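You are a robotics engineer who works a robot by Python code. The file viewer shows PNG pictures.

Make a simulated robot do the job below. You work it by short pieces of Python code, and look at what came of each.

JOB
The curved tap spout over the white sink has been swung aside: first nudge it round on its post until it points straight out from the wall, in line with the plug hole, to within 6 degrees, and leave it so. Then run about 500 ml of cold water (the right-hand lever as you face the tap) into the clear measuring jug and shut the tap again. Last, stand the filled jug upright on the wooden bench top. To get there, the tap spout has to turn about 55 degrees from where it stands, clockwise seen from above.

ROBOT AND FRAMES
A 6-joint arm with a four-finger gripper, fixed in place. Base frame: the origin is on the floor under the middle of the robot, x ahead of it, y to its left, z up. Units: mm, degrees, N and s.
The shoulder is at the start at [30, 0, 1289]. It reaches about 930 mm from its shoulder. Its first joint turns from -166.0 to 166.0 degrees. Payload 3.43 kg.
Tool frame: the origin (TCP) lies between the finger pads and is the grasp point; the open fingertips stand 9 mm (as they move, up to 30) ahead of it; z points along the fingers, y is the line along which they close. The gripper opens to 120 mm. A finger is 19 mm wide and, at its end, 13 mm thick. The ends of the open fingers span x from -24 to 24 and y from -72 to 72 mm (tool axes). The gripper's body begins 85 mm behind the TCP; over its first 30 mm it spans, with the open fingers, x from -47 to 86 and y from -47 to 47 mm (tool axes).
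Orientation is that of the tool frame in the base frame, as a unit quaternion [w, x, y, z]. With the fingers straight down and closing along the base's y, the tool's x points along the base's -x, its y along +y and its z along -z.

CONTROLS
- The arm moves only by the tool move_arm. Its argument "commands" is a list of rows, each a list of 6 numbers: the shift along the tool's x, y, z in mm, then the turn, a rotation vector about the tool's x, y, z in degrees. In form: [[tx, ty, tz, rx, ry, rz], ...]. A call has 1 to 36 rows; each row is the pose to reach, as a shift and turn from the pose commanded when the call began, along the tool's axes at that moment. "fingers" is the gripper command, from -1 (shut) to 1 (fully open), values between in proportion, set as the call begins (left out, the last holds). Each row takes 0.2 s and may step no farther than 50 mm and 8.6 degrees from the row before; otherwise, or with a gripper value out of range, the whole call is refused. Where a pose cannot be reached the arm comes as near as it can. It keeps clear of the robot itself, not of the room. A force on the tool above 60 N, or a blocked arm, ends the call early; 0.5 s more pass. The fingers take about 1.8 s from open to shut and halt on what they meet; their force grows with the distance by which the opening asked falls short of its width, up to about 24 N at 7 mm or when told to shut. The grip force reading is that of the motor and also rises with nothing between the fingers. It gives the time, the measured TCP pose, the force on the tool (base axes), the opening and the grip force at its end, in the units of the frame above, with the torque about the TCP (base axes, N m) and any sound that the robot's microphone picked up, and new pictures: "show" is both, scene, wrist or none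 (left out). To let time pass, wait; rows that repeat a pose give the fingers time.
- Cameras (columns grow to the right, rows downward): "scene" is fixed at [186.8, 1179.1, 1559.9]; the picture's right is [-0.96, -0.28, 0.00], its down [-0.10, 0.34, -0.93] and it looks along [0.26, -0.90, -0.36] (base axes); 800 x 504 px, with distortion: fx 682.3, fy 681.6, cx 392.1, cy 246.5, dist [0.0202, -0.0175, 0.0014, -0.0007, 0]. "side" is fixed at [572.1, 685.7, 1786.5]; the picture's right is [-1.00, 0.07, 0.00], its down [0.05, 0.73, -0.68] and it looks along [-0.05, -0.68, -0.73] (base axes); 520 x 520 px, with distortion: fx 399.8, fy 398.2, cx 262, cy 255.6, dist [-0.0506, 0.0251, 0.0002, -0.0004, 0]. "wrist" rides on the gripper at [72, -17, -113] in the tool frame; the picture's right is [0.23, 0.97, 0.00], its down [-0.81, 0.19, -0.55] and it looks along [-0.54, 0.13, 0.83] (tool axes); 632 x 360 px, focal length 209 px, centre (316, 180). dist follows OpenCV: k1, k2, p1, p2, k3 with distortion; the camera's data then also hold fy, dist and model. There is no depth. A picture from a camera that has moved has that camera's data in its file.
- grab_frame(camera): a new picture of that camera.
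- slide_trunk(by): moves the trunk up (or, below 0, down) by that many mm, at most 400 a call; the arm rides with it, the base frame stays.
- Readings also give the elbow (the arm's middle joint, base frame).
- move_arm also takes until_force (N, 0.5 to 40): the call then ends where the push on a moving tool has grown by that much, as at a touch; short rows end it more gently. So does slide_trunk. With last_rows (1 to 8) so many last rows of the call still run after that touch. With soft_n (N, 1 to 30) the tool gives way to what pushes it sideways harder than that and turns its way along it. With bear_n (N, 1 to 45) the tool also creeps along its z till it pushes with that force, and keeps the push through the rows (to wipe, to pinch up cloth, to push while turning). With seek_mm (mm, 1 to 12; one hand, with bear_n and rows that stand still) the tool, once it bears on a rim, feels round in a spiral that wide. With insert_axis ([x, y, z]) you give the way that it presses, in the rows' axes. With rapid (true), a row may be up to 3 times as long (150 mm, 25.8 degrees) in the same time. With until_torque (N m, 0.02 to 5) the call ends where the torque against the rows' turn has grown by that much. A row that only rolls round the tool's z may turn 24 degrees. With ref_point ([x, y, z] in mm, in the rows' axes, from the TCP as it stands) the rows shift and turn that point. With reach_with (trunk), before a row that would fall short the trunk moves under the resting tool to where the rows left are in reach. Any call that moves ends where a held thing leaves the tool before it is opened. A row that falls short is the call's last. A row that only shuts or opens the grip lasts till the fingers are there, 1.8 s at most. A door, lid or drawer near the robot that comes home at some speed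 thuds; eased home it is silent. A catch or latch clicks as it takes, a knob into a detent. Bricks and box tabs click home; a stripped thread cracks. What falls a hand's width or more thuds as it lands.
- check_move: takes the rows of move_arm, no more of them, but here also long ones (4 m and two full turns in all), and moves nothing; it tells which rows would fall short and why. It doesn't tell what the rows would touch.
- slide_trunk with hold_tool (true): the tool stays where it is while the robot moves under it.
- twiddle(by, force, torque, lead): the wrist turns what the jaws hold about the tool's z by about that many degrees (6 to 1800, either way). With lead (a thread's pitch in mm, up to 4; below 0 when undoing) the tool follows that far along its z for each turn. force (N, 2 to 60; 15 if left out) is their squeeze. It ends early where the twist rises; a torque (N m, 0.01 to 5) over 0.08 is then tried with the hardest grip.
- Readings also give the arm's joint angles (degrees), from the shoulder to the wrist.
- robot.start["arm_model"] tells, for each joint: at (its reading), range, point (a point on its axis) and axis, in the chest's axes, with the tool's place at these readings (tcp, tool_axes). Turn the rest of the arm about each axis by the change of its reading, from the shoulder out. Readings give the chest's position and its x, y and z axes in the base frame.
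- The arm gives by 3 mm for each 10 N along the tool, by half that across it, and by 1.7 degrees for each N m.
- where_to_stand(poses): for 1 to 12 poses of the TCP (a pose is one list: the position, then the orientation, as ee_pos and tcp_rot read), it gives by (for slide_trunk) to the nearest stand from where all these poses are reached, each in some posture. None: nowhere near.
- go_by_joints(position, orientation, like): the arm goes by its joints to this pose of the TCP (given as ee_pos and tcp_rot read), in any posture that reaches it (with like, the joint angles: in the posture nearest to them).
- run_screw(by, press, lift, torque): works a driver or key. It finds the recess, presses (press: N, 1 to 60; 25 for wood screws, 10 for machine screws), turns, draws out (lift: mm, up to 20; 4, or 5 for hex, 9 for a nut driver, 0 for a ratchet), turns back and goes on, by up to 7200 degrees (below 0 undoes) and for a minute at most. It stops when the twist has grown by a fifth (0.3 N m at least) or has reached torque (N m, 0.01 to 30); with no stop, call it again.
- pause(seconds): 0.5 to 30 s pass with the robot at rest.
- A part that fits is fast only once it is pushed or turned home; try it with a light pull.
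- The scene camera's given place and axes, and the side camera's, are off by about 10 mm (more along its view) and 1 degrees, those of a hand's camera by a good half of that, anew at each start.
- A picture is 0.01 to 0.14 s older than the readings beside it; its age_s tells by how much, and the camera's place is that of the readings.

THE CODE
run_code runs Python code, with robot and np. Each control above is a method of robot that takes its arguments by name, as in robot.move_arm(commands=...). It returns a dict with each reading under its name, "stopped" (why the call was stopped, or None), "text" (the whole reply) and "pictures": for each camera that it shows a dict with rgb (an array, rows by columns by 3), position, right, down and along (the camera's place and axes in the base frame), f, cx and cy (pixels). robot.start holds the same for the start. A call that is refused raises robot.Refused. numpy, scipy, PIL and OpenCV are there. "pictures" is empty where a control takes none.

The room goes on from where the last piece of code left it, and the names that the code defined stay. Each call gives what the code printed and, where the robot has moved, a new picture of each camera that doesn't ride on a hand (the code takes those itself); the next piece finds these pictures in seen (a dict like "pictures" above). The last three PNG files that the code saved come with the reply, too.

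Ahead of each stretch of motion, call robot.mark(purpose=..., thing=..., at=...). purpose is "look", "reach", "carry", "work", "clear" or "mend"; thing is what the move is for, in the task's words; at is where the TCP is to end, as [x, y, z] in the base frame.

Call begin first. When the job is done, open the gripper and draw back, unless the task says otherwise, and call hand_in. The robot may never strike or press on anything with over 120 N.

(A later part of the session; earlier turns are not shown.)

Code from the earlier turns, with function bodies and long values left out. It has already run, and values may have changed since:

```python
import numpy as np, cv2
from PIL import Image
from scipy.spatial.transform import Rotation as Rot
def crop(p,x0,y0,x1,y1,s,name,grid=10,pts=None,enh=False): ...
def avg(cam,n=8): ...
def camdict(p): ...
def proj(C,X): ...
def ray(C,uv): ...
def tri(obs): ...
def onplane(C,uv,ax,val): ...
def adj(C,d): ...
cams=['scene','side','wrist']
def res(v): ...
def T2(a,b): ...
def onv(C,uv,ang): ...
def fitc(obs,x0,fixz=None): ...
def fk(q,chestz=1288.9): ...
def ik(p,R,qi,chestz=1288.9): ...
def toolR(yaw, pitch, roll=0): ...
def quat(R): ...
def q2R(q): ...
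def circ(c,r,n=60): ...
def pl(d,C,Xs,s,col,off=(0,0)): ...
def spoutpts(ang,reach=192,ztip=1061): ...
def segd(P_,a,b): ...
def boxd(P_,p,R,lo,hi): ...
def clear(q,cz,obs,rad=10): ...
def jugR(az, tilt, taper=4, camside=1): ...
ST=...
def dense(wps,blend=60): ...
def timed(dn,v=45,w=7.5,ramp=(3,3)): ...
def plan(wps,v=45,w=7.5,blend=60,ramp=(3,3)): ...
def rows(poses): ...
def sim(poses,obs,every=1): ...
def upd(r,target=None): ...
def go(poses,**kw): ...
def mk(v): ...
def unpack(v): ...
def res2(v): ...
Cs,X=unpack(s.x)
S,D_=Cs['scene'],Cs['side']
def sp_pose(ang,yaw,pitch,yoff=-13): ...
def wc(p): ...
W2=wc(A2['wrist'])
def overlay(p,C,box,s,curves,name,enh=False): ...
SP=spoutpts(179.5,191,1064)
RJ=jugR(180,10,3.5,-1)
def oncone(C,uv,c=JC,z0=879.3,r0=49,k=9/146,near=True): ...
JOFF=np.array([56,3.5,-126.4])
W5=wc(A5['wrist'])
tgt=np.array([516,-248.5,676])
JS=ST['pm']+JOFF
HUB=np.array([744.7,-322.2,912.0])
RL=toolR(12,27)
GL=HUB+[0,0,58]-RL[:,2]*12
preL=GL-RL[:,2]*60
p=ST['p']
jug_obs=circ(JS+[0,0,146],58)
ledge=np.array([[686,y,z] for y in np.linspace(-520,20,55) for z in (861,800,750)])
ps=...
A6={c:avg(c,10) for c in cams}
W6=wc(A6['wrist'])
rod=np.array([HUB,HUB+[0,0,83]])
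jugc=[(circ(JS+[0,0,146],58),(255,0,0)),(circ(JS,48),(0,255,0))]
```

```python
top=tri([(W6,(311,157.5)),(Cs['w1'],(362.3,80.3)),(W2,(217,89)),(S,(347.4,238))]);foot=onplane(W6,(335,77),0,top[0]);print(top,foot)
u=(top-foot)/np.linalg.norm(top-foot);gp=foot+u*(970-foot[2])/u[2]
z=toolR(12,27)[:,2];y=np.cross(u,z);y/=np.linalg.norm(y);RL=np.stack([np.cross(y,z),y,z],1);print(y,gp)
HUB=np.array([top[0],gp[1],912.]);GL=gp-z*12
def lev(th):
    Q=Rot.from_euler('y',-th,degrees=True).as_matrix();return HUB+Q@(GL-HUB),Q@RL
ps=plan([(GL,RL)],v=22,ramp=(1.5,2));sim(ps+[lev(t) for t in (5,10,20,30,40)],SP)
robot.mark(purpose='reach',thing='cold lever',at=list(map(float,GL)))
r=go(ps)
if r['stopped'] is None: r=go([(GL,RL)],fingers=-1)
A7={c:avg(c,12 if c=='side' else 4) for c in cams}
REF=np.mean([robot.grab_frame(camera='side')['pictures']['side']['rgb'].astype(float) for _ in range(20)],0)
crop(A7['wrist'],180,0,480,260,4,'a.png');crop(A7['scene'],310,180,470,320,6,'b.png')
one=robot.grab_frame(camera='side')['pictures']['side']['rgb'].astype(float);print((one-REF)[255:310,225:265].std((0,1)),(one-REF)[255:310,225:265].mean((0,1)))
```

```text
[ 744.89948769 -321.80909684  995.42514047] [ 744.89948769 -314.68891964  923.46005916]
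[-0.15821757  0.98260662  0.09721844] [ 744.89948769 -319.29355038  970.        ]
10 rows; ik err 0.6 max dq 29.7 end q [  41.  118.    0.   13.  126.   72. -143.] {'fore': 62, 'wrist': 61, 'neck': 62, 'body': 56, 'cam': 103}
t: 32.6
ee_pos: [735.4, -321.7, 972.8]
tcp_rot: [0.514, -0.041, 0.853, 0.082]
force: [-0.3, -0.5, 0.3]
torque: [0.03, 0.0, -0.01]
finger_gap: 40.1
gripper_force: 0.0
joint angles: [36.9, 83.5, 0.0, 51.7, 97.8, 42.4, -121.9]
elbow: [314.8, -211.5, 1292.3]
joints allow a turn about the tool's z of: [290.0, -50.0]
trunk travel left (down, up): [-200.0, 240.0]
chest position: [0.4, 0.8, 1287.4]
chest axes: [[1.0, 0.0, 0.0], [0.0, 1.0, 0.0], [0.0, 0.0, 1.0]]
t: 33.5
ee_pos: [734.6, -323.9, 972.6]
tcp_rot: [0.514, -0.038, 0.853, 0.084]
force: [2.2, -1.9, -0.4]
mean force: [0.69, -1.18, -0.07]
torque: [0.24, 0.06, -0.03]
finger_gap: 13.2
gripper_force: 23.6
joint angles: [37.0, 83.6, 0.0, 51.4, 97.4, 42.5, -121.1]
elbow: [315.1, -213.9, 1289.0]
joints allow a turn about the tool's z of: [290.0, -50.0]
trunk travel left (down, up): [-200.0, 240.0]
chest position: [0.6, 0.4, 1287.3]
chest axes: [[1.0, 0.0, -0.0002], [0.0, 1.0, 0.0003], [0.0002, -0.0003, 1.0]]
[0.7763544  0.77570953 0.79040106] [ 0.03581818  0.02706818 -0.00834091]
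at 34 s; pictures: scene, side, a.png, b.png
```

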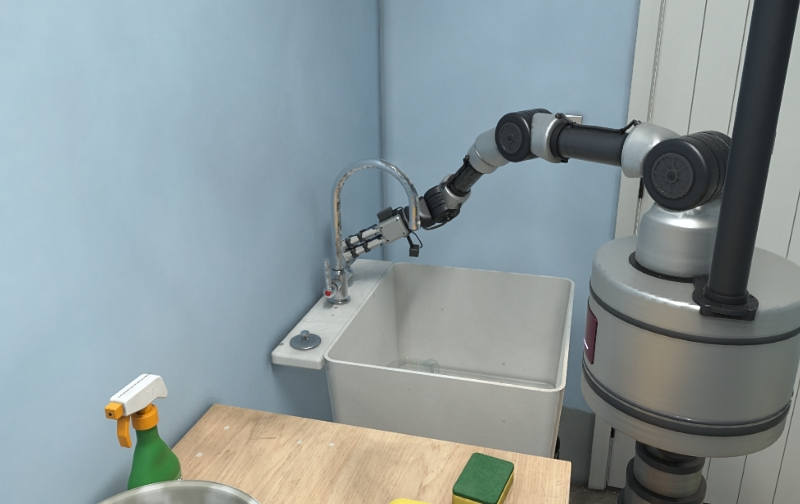

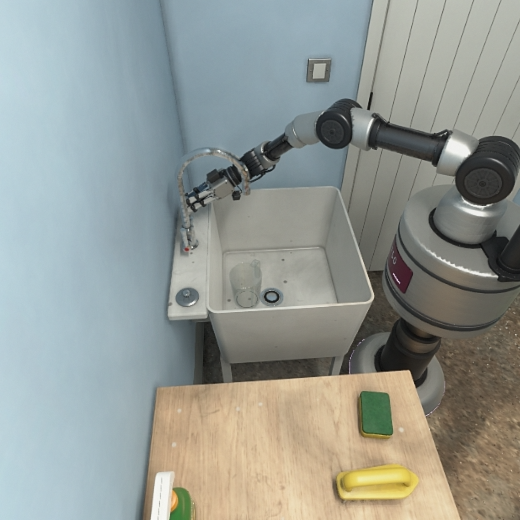

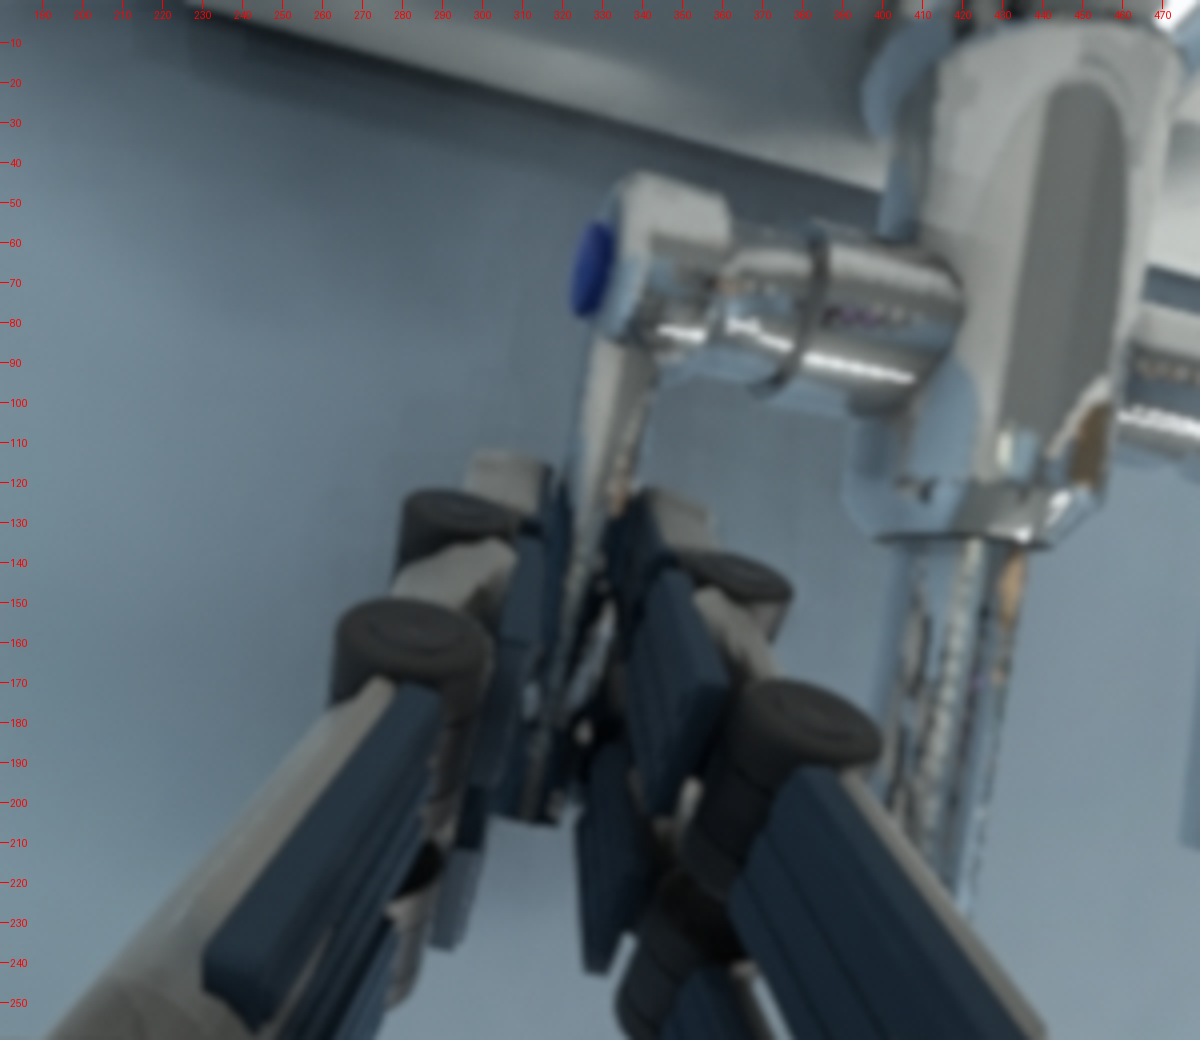

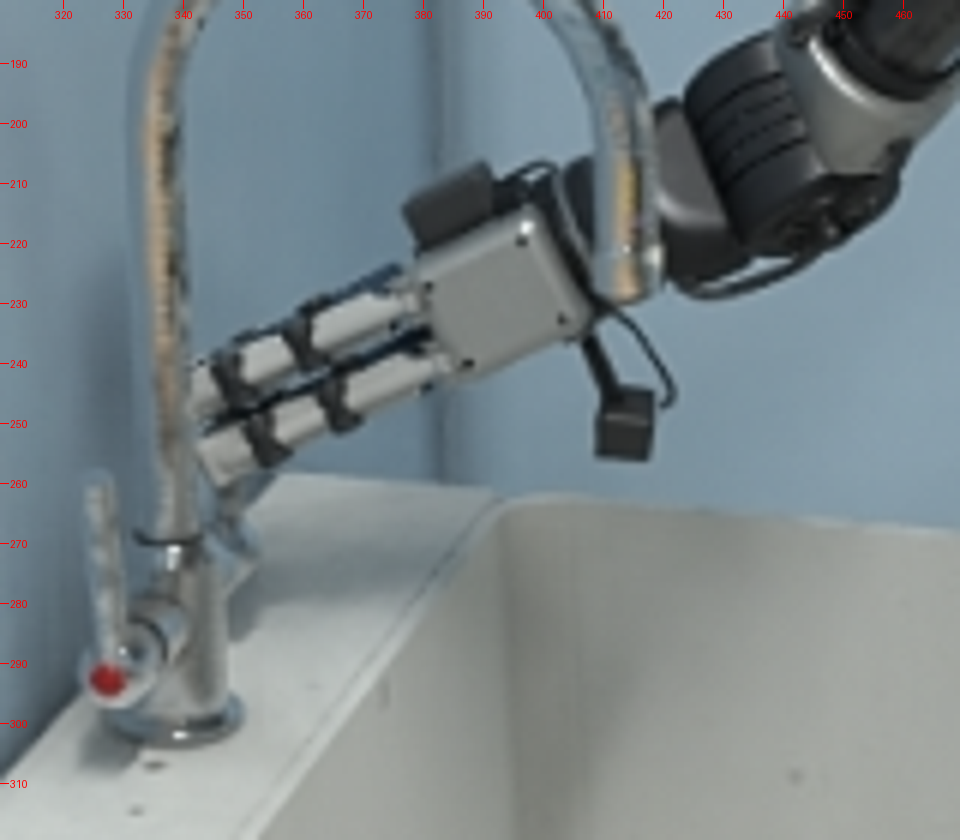

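```python
import time
JB=np.array([570,-243,550.])
BX=(222,256,268,311)
def vol(h): 
    r0=48.4+0.0616*3;r1=48.4+0.0616*h;return np.pi*(h-3)*(r0*r0+r0*r1+r1*r1)/3/1000
def mask(pts):
    k=8;m=np.zeros(((BX[3]-BX[1])*k,(BX[2]-BX[0])*k),np.uint8)
    uv=((proj(D_,pts)-np.array(BX[:2])+0.5)*k-0.5)
    cv2.fillConvexPoly(m,cv2.convexHull((uv*16).round().astype(np.int32)),255,shift=4)
    return cv2.GaussianBlur(cv2.resize(m.astype(np.float32)/255,(BX[2]-BX[0],BX[3]-BX[1]),interpolation=cv2.INTER_AREA),(0,0),0.6)
HS=np.arange(4,125,1.0);MS=[]
for h in HS:
    tp=circ(JB+[0,0,h],48.4+0.0616*h);MS.append((mask(np.r_[tp,circ(JB+[0,0,3],48.4)]),mask(tp)))
cols=np.arange(BX[0],BX[2]);OK=np.ones(MS[0][0].shape,bool);OK[:,(cols>=246)&(cols<=253)]=False;OK[308-BX[1]:]=False
def dif(img):
    a=img.astype(float);g=(a[255:300,290:320].mean((0,1))/REF[255:300,290:320].mean((0,1)))
    return (a/g-REF)[BX[1]:BX[3],BX[0]:BX[2]]
def level(img):
    d=dif(img)[OK];E=[]
    for mb,mt in MS:
        A=np.stack([mb[OK],mt[OK],np.ones(OK.sum())],1);c=np.linalg.lstsq(A,d,rcond=None)[0];E.append(((A@c-d)**2).mean())
    i=int(np.argmin(E));return HS[i],round(vol(HS[i])),round(E[i],2),round(d.var(0).mean(),2)
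LOG=[]
def snap(r):
    im=r['pictures']['side']['rgb'] if 'side' in r['pictures'] else robot.grab_frame(camera='side')['pictures']['side']['rgb']
    LOG.append((r['t'],im));return im
def sheet(items,name):
    T=[]
    for t,im in items:
        a=im[BX[1]:BX[3],BX[0]:BX[2]];d=np.clip(128+5*dif(im),0,255).astype(np.uint8)
        T.append(np.vstack([cv2.resize(x,None,fx=7,fy=7,interpolation=cv2.INTER_CUBIC) for x in (a.astype(np.uint8),d)]))
    Image.fromarray(np.hstack(T)).save(name)
robot.mark(purpose='work',thing='cold lever',at=list(map(float,lev(15)[0])))
r=go([lev(t) for t in (2,5.5,9.5,13,15)],until_force=14);TH=15;snap(r)
r=robot.pause(seconds=1.0);snap(r);print(r['text'])
sc=robot.grab_frame(camera='scene')['pictures']['scene']
for t,im in LOG: print(t,level(im))
sheet(LOG,'a.png');crop(sc,310,180,470,380,4,'b.png')
```

```text
t: 34.9
ee_pos: [721.1, -324.6, 968.7]
tcp_rot: [0.621, -0.048, 0.778, 0.082]
force: [7.1, -6.4, -0.1]
torque: [0.52, 0.04, 0.05]
finger_gap: 13.2
gripper_force: 23.6
joint angles: [39.3, 89.0, 0.0, 53.2, 115.7, 56.5, -141.6]
elbow: [302.5, -225.6, 1258.5]
joints allow a turn about the tool's z of: [310.0, -30.0]
trunk travel left (down, up): [-200.0, 240.0]
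chest position: [0.9, -0.4, 1289.0]
chest axes: [[1.0, 0.0, -0.0009], [0.0, 1.0, 0.0006], [0.0009, -0.0006, 1.0]]
t: 36.0
ee_pos: [721.0, -324.5, 968.7]
tcp_rot: [0.621, -0.048, 0.778, 0.082]
force: [5.0, -5.0, 0.3]
mean force: [6.31, -5.87, -0.09]
torque: [0.44, 0.02, 0.04]
finger_gap: 13.2
gripper_force: 23.9
joint angles: [39.3, 89.1, 0.0, 53.1, 115.8, 56.6, -141.7]
elbow: [302.7, -224.8, 1254.4]
trunk travel left (down, up): [-200.0, 240.0]
chest position: [0.7, -0.5, 1289.0]
chest axes: [[1.0, 0.0, -0.0007], [0.0, 1.0, 0.0006], [0.0007, -0.0006, 1.0]]
34.9 (np.float64(124.0), 1042, np.float64(4.46), np.float64(5.15))
36.0 (np.float64(124.0), 1042, np.float64(6.09), np.float64(6.94))
at 36 s; pictures: scene, side, a.png, b.png
```

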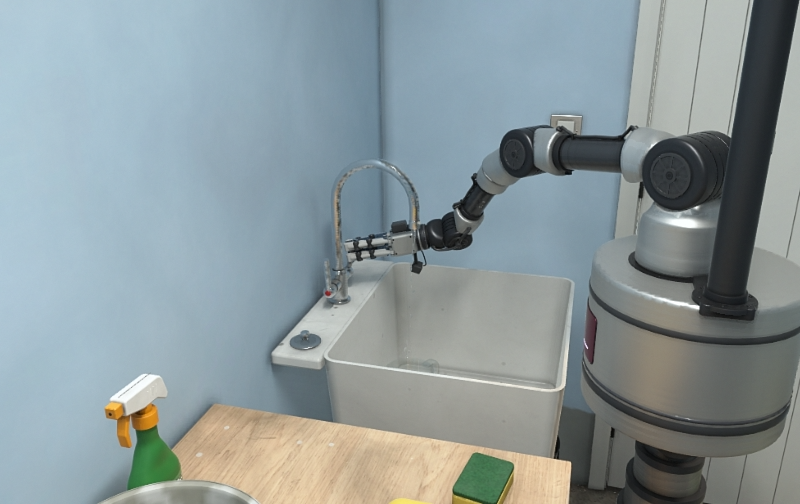

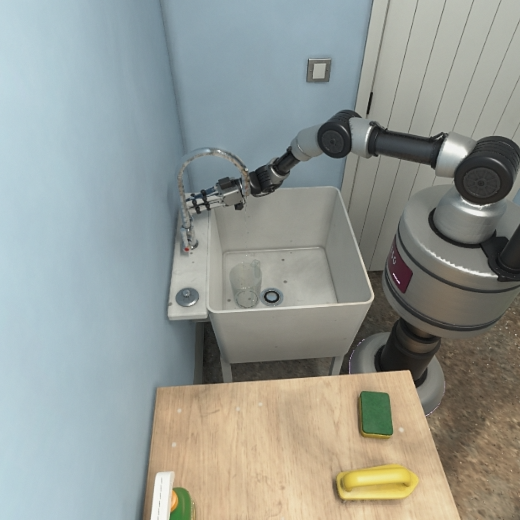

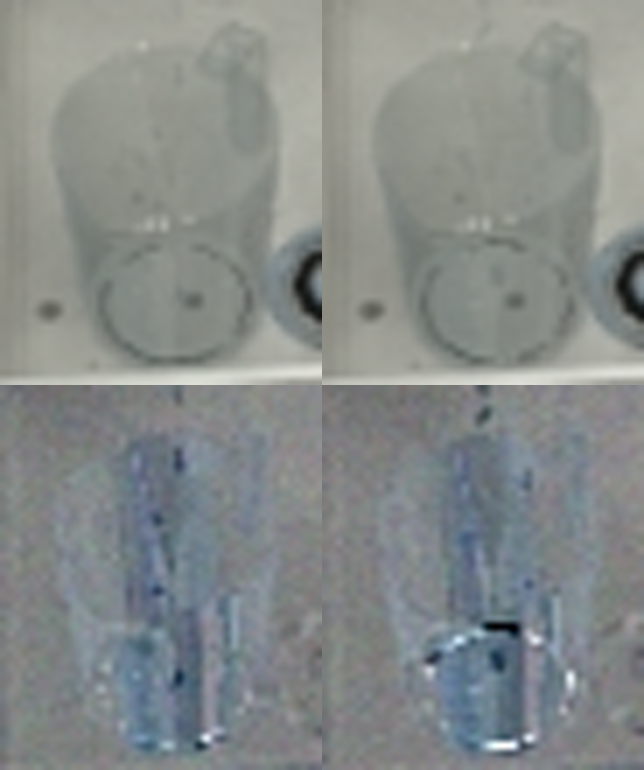

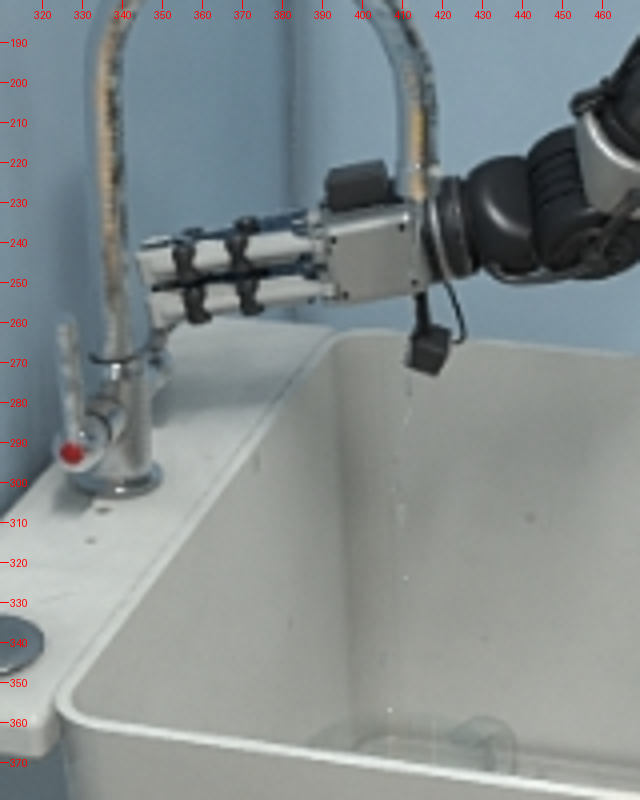

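```python
r=robot.pause(seconds=0.5);snap(r);print(r['t'],r['text'].split('chest axes')[1][60:])
r=robot.pause(seconds=2);snap(r);print(r['t'])
REF0=REF.copy();REF=LOG[0][1].astype(float)
sheet(LOG[1:],'a.png')
crop(LOG[-1][1],215,245,285,315,12,'b.png',enh=True)
for t,im in LOG: print(t,level(im))
```

```text
40.8 , 1.0]]
43.0
34.9 (np.float64(4.0), 7, np.float64(0.0), np.float64(0.0))
36.0 (np.float64(95.0), 765, np.float64(3.86), np.float64(3.89))
40.8 (np.float64(18.0), 113, np.float64(13.2), np.float64(30.04))
43.0 (np.float64(20.0), 129, np.float64(14.29), np.float64(31.83))
at 43 s; pictures: scene, side, a.png, b.png
```

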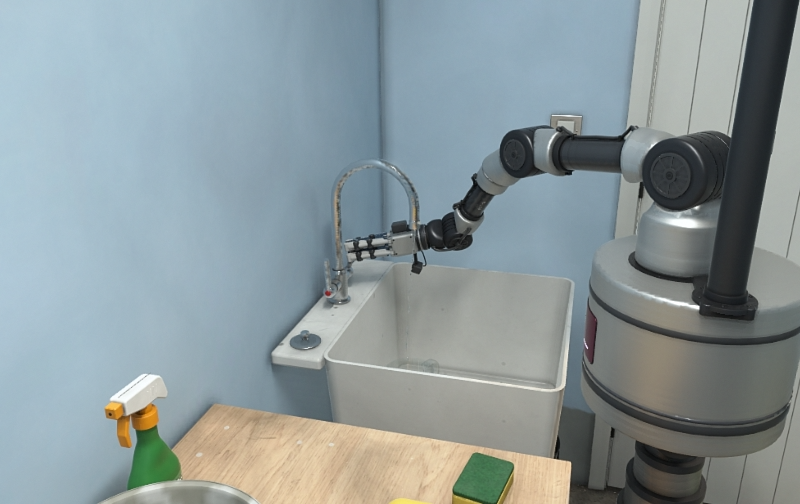

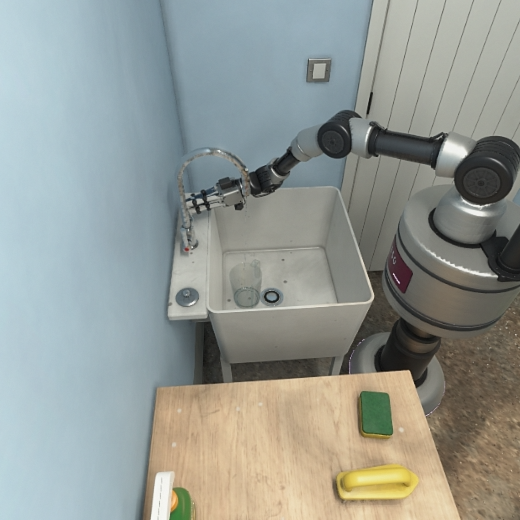

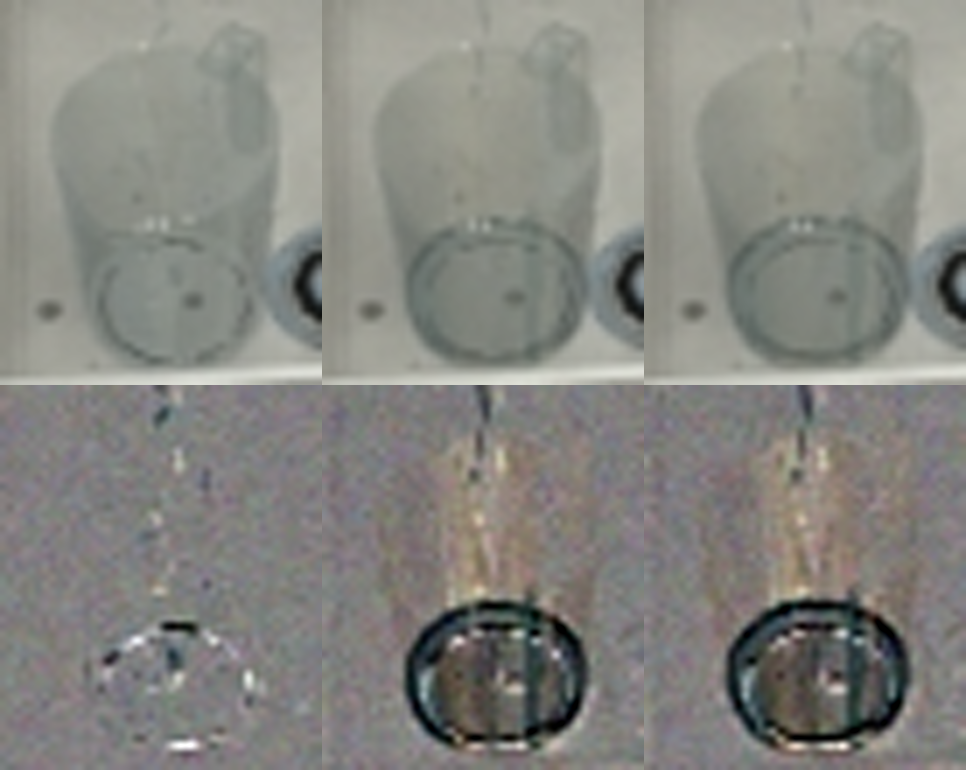

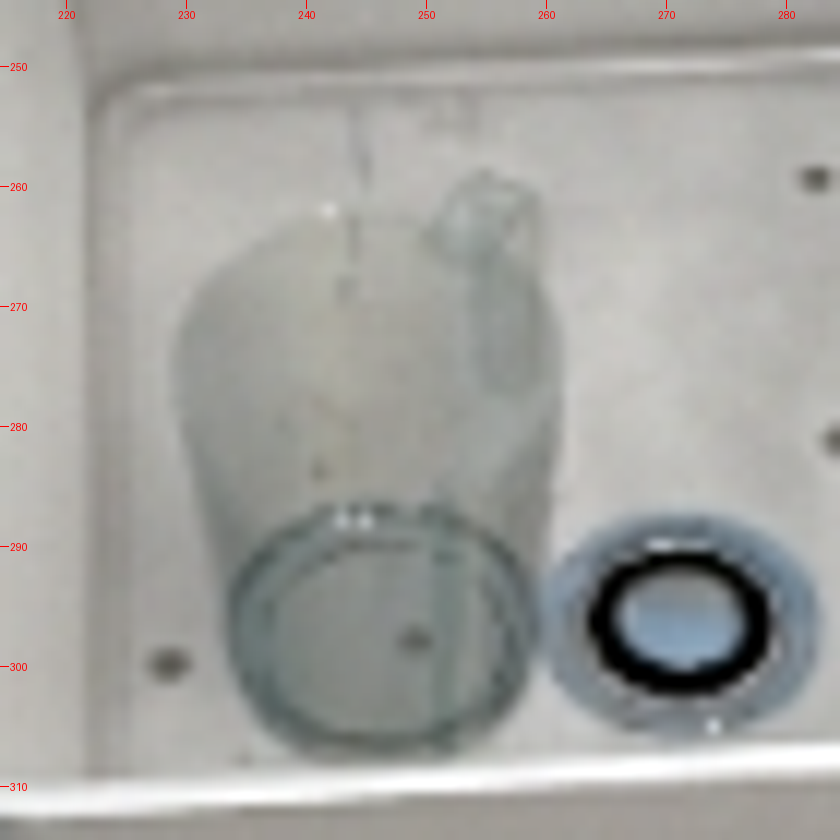

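```python
REF=REF0
def ringm(pts):
    k=8;m=np.zeros(((BX[3]-BX[1])*k,(BX[2]-BX[0])*k),np.uint8)
    uv=((proj(D_,pts)-np.array(BX[:2])+0.5)*k-0.5)
    cv2.polylines(m,[(uv*16).round().astype(np.int32)],True,255,6,shift=4)
    return cv2.GaussianBlur(cv2.resize(m.astype(np.float32)/255,(BX[2]-BX[0],BX[3]-BX[1]),interpolation=cv2.INTER_AREA),(0,0),0.5)
HS=np.arange(4,125,0.5);MS=[]
for h in HS:
    tp=circ(JB+[0,0,h],48.4+0.0616*h);MS.append((mask(np.r_[tp,circ(JB+[0,0,3],48.4)]),mask(tp),ringm(circ(JB+[0,0,h],47.0+0.0616*h))))
OK=np.ones(MS[0][0].shape,bool);OK[308-BX[1]:]=False;OK[:268-BX[1]]=False
AS=[np.stack([m[OK] for m in M]+[np.ones(OK.sum())],1) for M in MS];PI=[np.linalg.pinv(A) for A in AS]
def level(img):
    d=dif(img)[OK];E=[((A@(Pi@d)-d)**2).mean() for A,Pi in zip(AS,PI)]
    i=int(np.argmin(E));return float(HS[i]),round(vol(HS[i])),round(float(E[i]),1),round(float(d.var(0).mean()),1)
for t,im in LOG[2:]: print(t,level(im))
robot.mark(purpose='work',thing='cold lever',at=list(map(float,lev(24)[0])))
r=go([lev(t) for t in (17.5,21,24)]);TH=24;n0=len(LOG);print(r['t'],level(snap(r)))
for k in range(4):
    r=robot.pause(seconds=1);L=level(snap(r));print(r['t'],L)
    if L[1]>330: break
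sheet(LOG[n0:][::2],'a.png')
h=L[0];overlay(LOG[-1][1],D_,(215,245,285,315),12,[(circ(JB+[0,0,h],47+0.0616*h),(255,0,0))],'b.png',enh=True)
```

```text
40.8 (14.0, 83, 12.9, 40.6)
43.0 (15.0, 90, 13.6, 44.4)
t: 44.1
ee_pos: [711.4, -323.5, 963.2]
tcp_rot: [0.681, -0.054, 0.726, 0.078]
force: [3.5, -4.8, 0.6]
torque: [0.45, 0.11, 0.13]
finger_gap: 13.2
gripper_force: 24.2
joint angles: [40.1, 95.3, 0.0, 48.2, 121.3, 65.0, -147.2]
elbow: [299.1, -225.4, 1217.9]
joints allow a turn about the tool's z of: [320.0, -20.0]
trunk travel left (down, up): [-200.0, 240.0]
chest position: [1.6, -0.6, 1288.8]
chest axes: [[1.0, 0.0, -0.0003], [0.0, 1.0, 0.0005], [0.0003, -0.0005, 1.0]]
44.1 (16.5, 102, 15.8, 48.2)
45.2 (18.0, 113, 21.1, 56.4)
46.2 (19.0, 121, 21.5, 55.3)
47.4 (23.0, 152, 21.8, 58.1)
48.4 (24.5, 164, 23.0, 59.8)
at 49 s; pictures: scene, side, a.png, b.png
```

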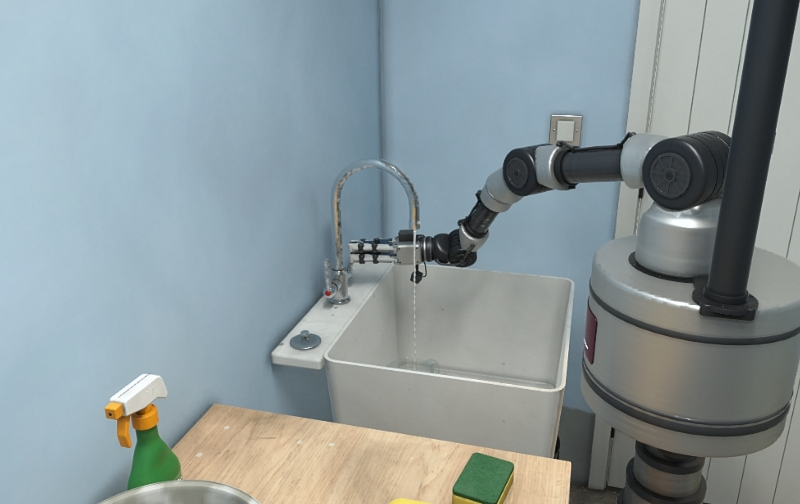

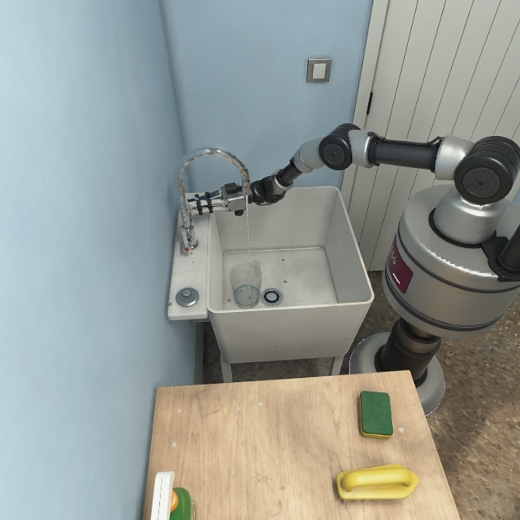

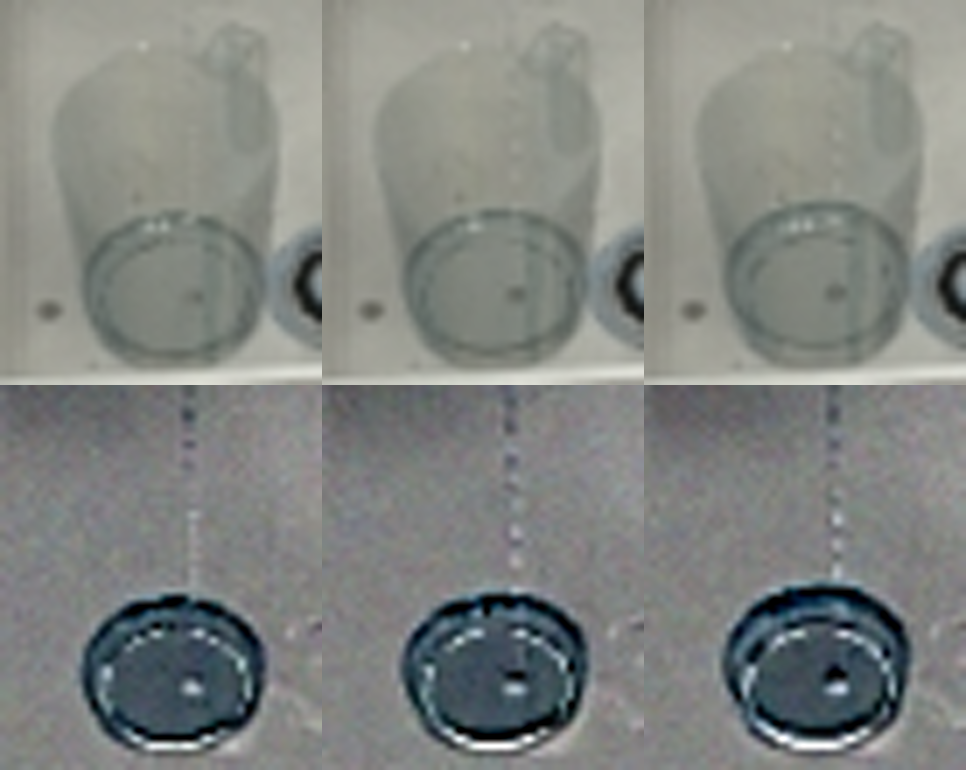

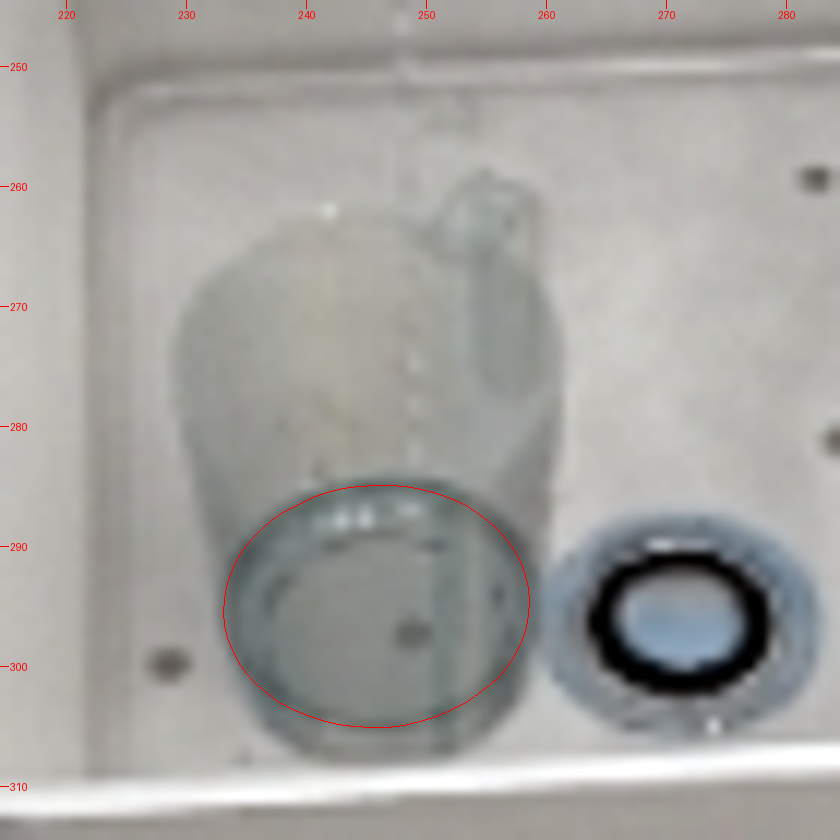

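```python
g=REF0.mean(2);hp=(g-cv2.GaussianBlur(g,(0,0),1.5))[BX[1]:BX[3],BX[0]:BX[2]]
best=min((float((ringm(circ([x,y,550],41))*hp)[:308-BX[1]].sum()),x,y) for x in range(565,574,2) for y in range(-249,-234,1));print(best)
n0=len(LOG)
for k in range(14):
    r=robot.pause(seconds=1);L=level(snap(r));print(r['t'],L)
    if L[1]>350: break
sheet(LOG[n0:][::-4][::-1][-3:],'a.png')
h=L[0];overlay(LOG[-1][1],D_,(215,245,285,315),12,[(circ(JB+[0,0,h],47+0.0616*h),(255,0,0)),(circ(JB+[0,0,65.3],47+0.0616*65),(0,255,0))],'b.png',enh=True)
```

```text
(-546.0816313407068, 569, -244)
49.6 (27.0, 183, 23.1, 61.0)
50.6 (28.5, 195, 25.1, 64.4)
51.6 (31.0, 215, 24.8, 61.1)
52.6 (33.5, 235, 24.6, 60.2)
53.6 (35.0, 247, 26.4, 62.0)
54.6 (37.0, 263, 27.7, 63.9)
55.6 (39.0, 279, 29.3, 66.4)
56.6 (41.0, 296, 27.1, 67.1)
57.6 (44.0, 320, 34.8, 77.1)
58.6 (46.0, 337, 37.3, 79.7)
59.6 (47.0, 345, 31.4, 76.2)
60.6 (49.5, 366, 37.1, 80.9)
at 61 s; pictures: scene, side, a.png, b.png
```

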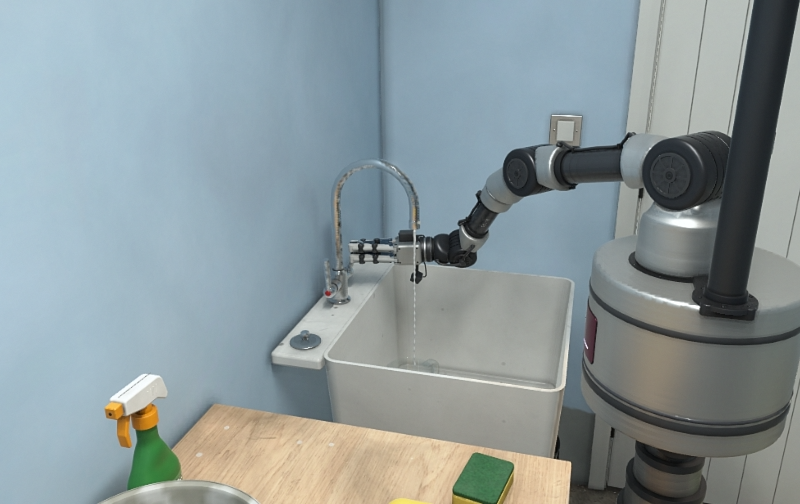

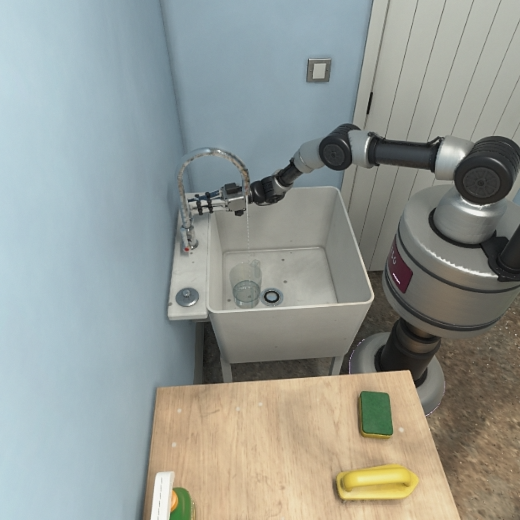

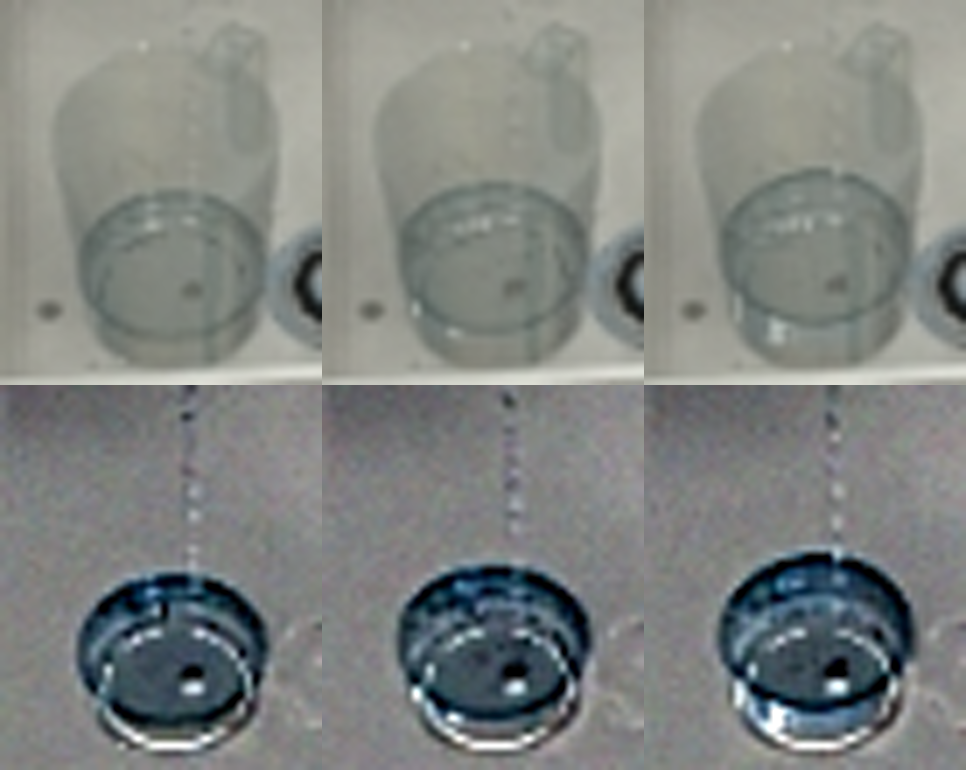

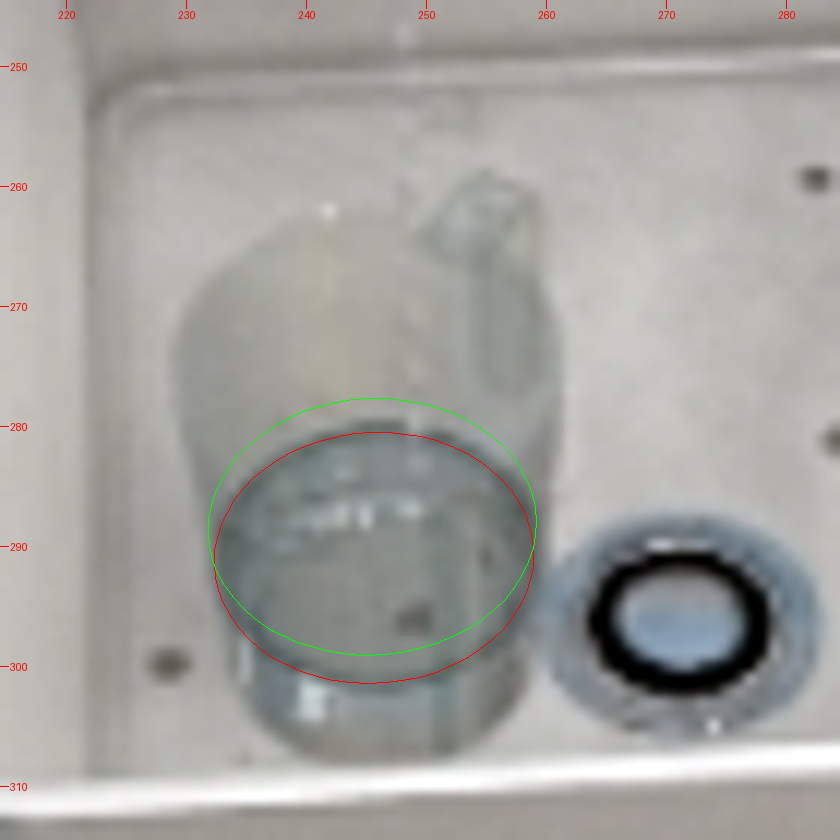

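```python
TV=[(t,level(im)[1]) for t,im in LOG if t>47]
for k in range(20):
    r=robot.pause(seconds=0.5 if k==0 else dt);L=level(snap(r));TV.append((r['t'],L[1]))
    c=np.polyfit(*np.array(TV[-14:]).T,1);left=(505-np.polyval(c,r['t']))/c[0];print(r['t'],L,round(left,1))
    if left<0.4: break
    dt=float(np.clip(left-0.15,0.5,1.5))
robot.mark(purpose='work',thing='cold lever',at=list(map(float,lev(0)[0])))
r=go([lev(t) for t in (20,14,8,3,0,-2,-3)]);snap(r)
r=robot.pause(seconds=1.5);print(r['text'])
A8={c:avg(c,8) for c in cams};L=level(A8['side']['rgb']);print(L)
h=L[0];overlay(A8['side'],D_,(215,245,285,315),12,[(circ(JB+[0,0,h],47+0.0616*h),(255,0,0))],'a.png',enh=True)
crop(A8['scene'],310,180,470,380,5,'b.png');crop(A8['wrist'],180,0,480,260,4,'c.png')
```

```text
61.1 (50.5, 374, 39.2, 84.4) 7.9
62.6 (54.0, 403, 45.7, 93.3) 6.2
64.1 (56.5, 424, 49.6, 96.8) 4.7
65.8 (59.5, 450, 51.8, 98.4) 3.1
67.3 (63.0, 480, 50.3, 100.8) 1.6
68.7 (65.5, 501, 54.5, 105.6) 0.2
t: 70.4
ee_pos: [732.0, -322.7, 973.0]
tcp_rot: [0.488, -0.041, 0.868, 0.082]
force: [-10.9, -1.3, -1.1]
torque: [-0.07, 0.34, 0.01]
finger_gap: 13.2
gripper_force: 24.0
joint angles: [36.6, 82.4, 0.0, 51.5, 92.2, 40.3, -116.2]
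elbow: [315.8, -211.5, 1296.9]
joints allow a turn about the tool's z of: [280.0, -50.0]
trunk travel left (down, up): [-200.0, 240.0]
chest position: [-0.4, 0.2, 1288.7]
chest axes: [[1.0, 0.0, 0.001], [0.0, 1.0, 0.0001], [-0.001, -0.0001, 1.0]]
t: 72.0
ee_pos: [732.2, -322.7, 973.0]
tcp_rot: [0.487, -0.04, 0.869, 0.082]
force: [-10.7, -1.6, 0.6]
mean force: [-10.86, -1.47, 0.43]
torque: [-0.14, 0.38, 0.0]
finger_gap: 13.2
gripper_force: 24.0
joint angles: [36.6, 82.4, 0.0, 51.4, 91.9, 40.2, -115.9]
elbow: [315.8, -211.5, 1296.9]
trunk travel left (down, up): [-200.0, 240.0]
chest position: [-0.4, 0.2, 1288.7]
chest axes: [[1.0, 0.0, 0.001], [0.0, 1.0, 0.0001], [-0.001, -0.0001, 1.0]]
(69.5, 536, 52.6, 106.2)
at 74 s; pictures: scene, side, a.png, b.png, c.png
```

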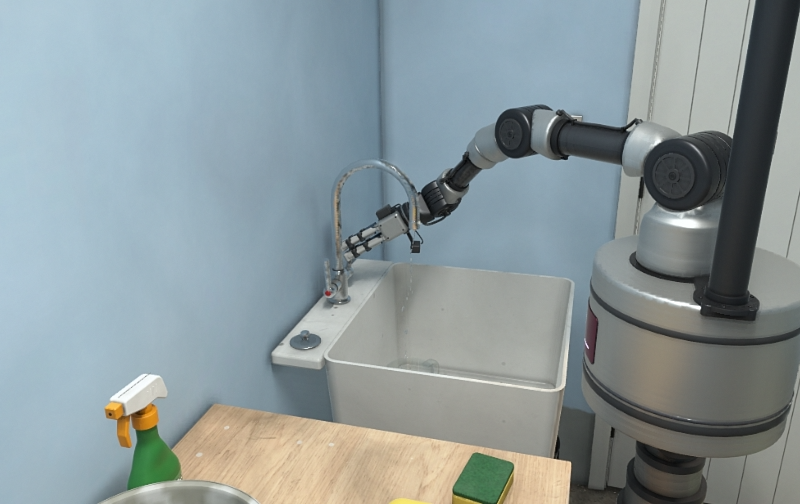

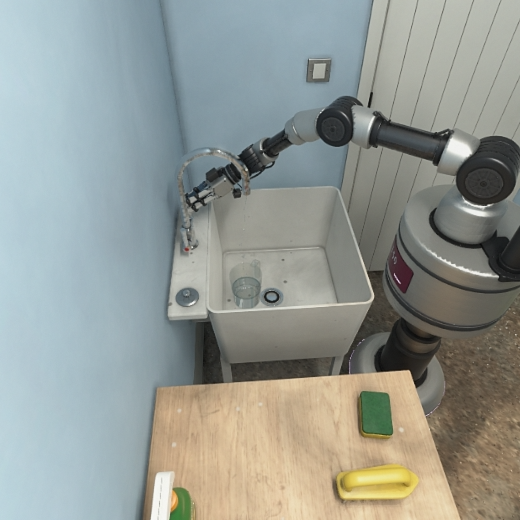

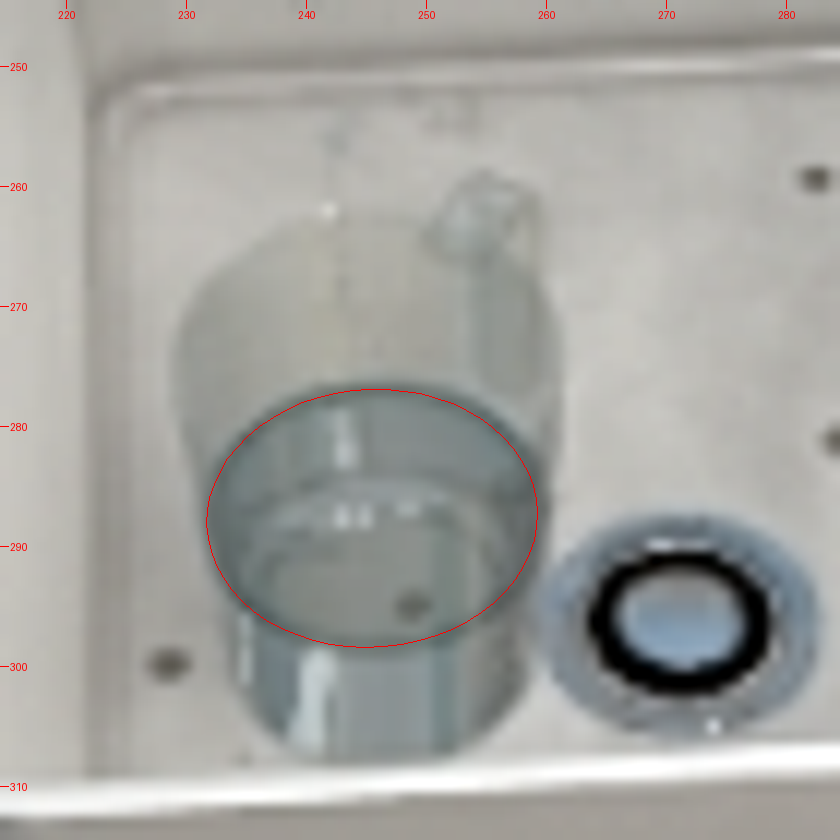

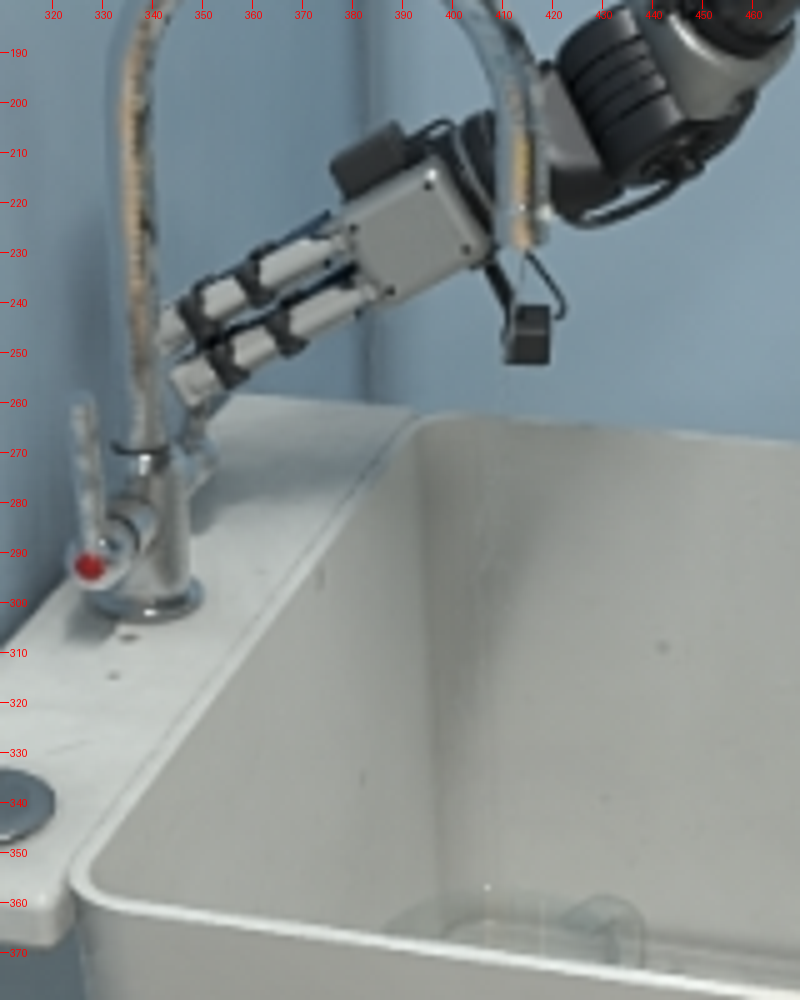

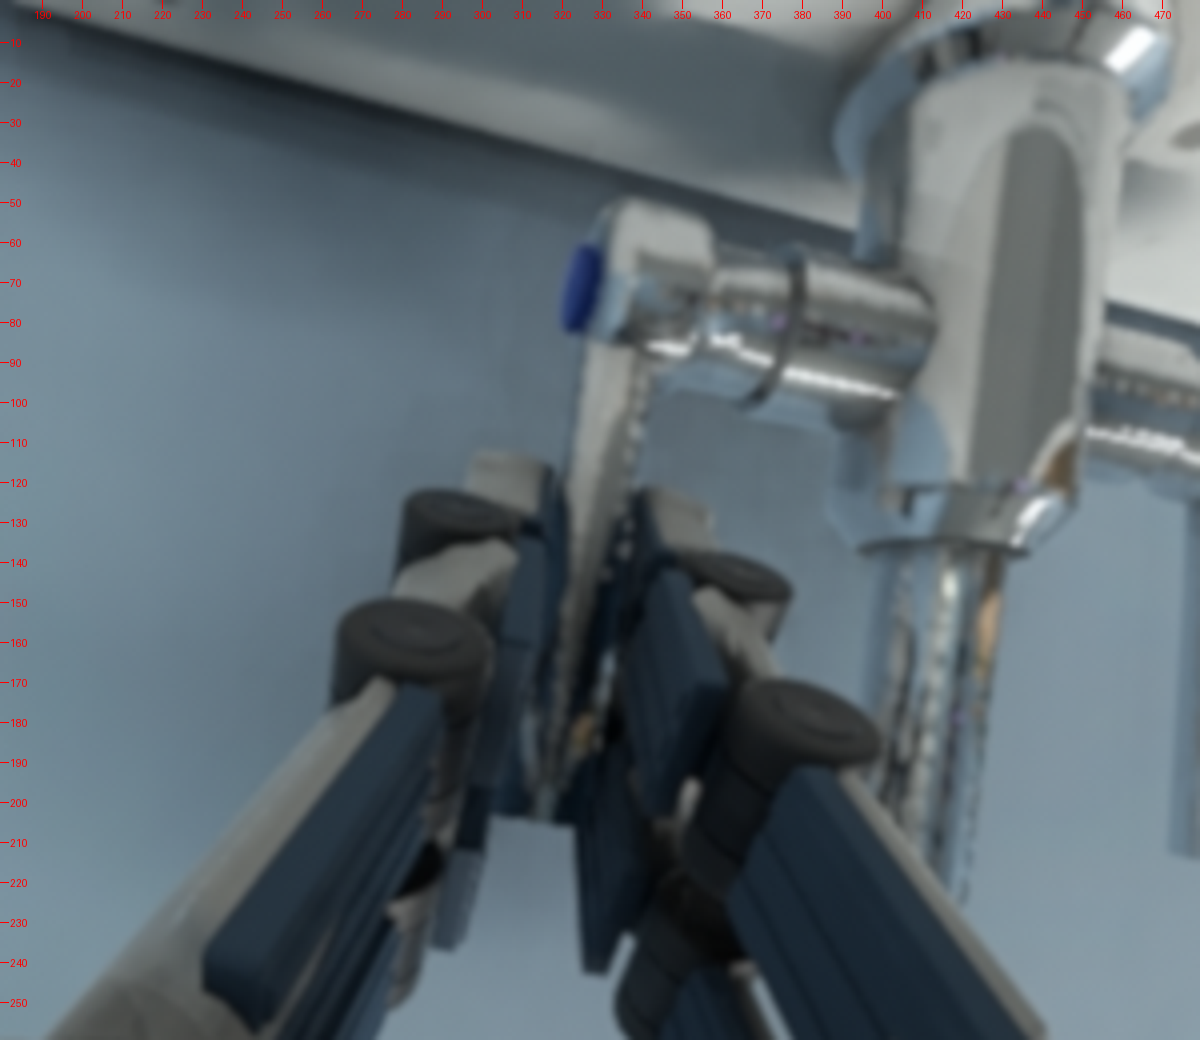

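```python
p,R=ST['p'].copy(),ST['R'].copy()
r=go([(p+[dx,0,0],R) for dx in (2,4,6,7.5,9)],until_force=10)
r=robot.pause(seconds=1.0);print(r['text'])
sc=robot.grab_frame(camera='scene')['pictures']['scene'];sd=robot.grab_frame(camera='side')['pictures']['side'];wr=robot.grab_frame(camera='wrist')['pictures']['wrist']
print(level(sd['rgb']))
crop(sc,310,180,470,380,5,'b.png');crop(wr,180,0,480,260,4,'c.png')
```

```text
t: 79.4
ee_pos: [737.8, -322.8, 973.7]
tcp_rot: [0.483, -0.04, 0.87, 0.087]
force: [-15.6, -0.5, 2.3]
torque: [0.02, 0.55, 0.11]
finger_gap: 12.7
gripper_force: 24.5
joint angles: [36.3, 83.9, 0.0, 47.7, 88.5, 40.3, -111.2]
elbow: [316.4, -212.1, 1288.8]
joints allow a turn about the tool's z of: [280.0, -60.0]
trunk travel left (down, up): [-200.0, 240.0]
chest position: [-1.4, -0.1, 1289.9]
chest axes: [[1.0, 0.0, 0.0016], [0.0, 1.0, 0.0], [-0.0016, 0.0, 1.0]]
t: 80.4
ee_pos: [737.8, -322.8, 973.7]
tcp_rot: [0.484, -0.038, 0.87, 0.087]
force: [-15.5, -1.4, 2.3]
mean force: [-16.25, -0.41, 2.23]
torque: [0.07, 0.57, 0.11]
finger_gap: 12.7
gripper_force: 23.6
joint angles: [36.3, 83.9, 0.0, 47.7, 88.6, 40.3, -111.4]
elbow: [316.4, -212.1, 1288.8]
trunk travel left (down, up): [-200.0, 240.0]
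chest position: [-1.4, -0.1, 1289.9]
chest axes: [[1.0, 0.0, 0.0017], [0.0, 1.0, 0.0], [-0.0017, 0.0, 1.0]]
(73.0, 567, 56.7, 113.5)
at 80 s; pictures: scene, side, b.png, c.png
```

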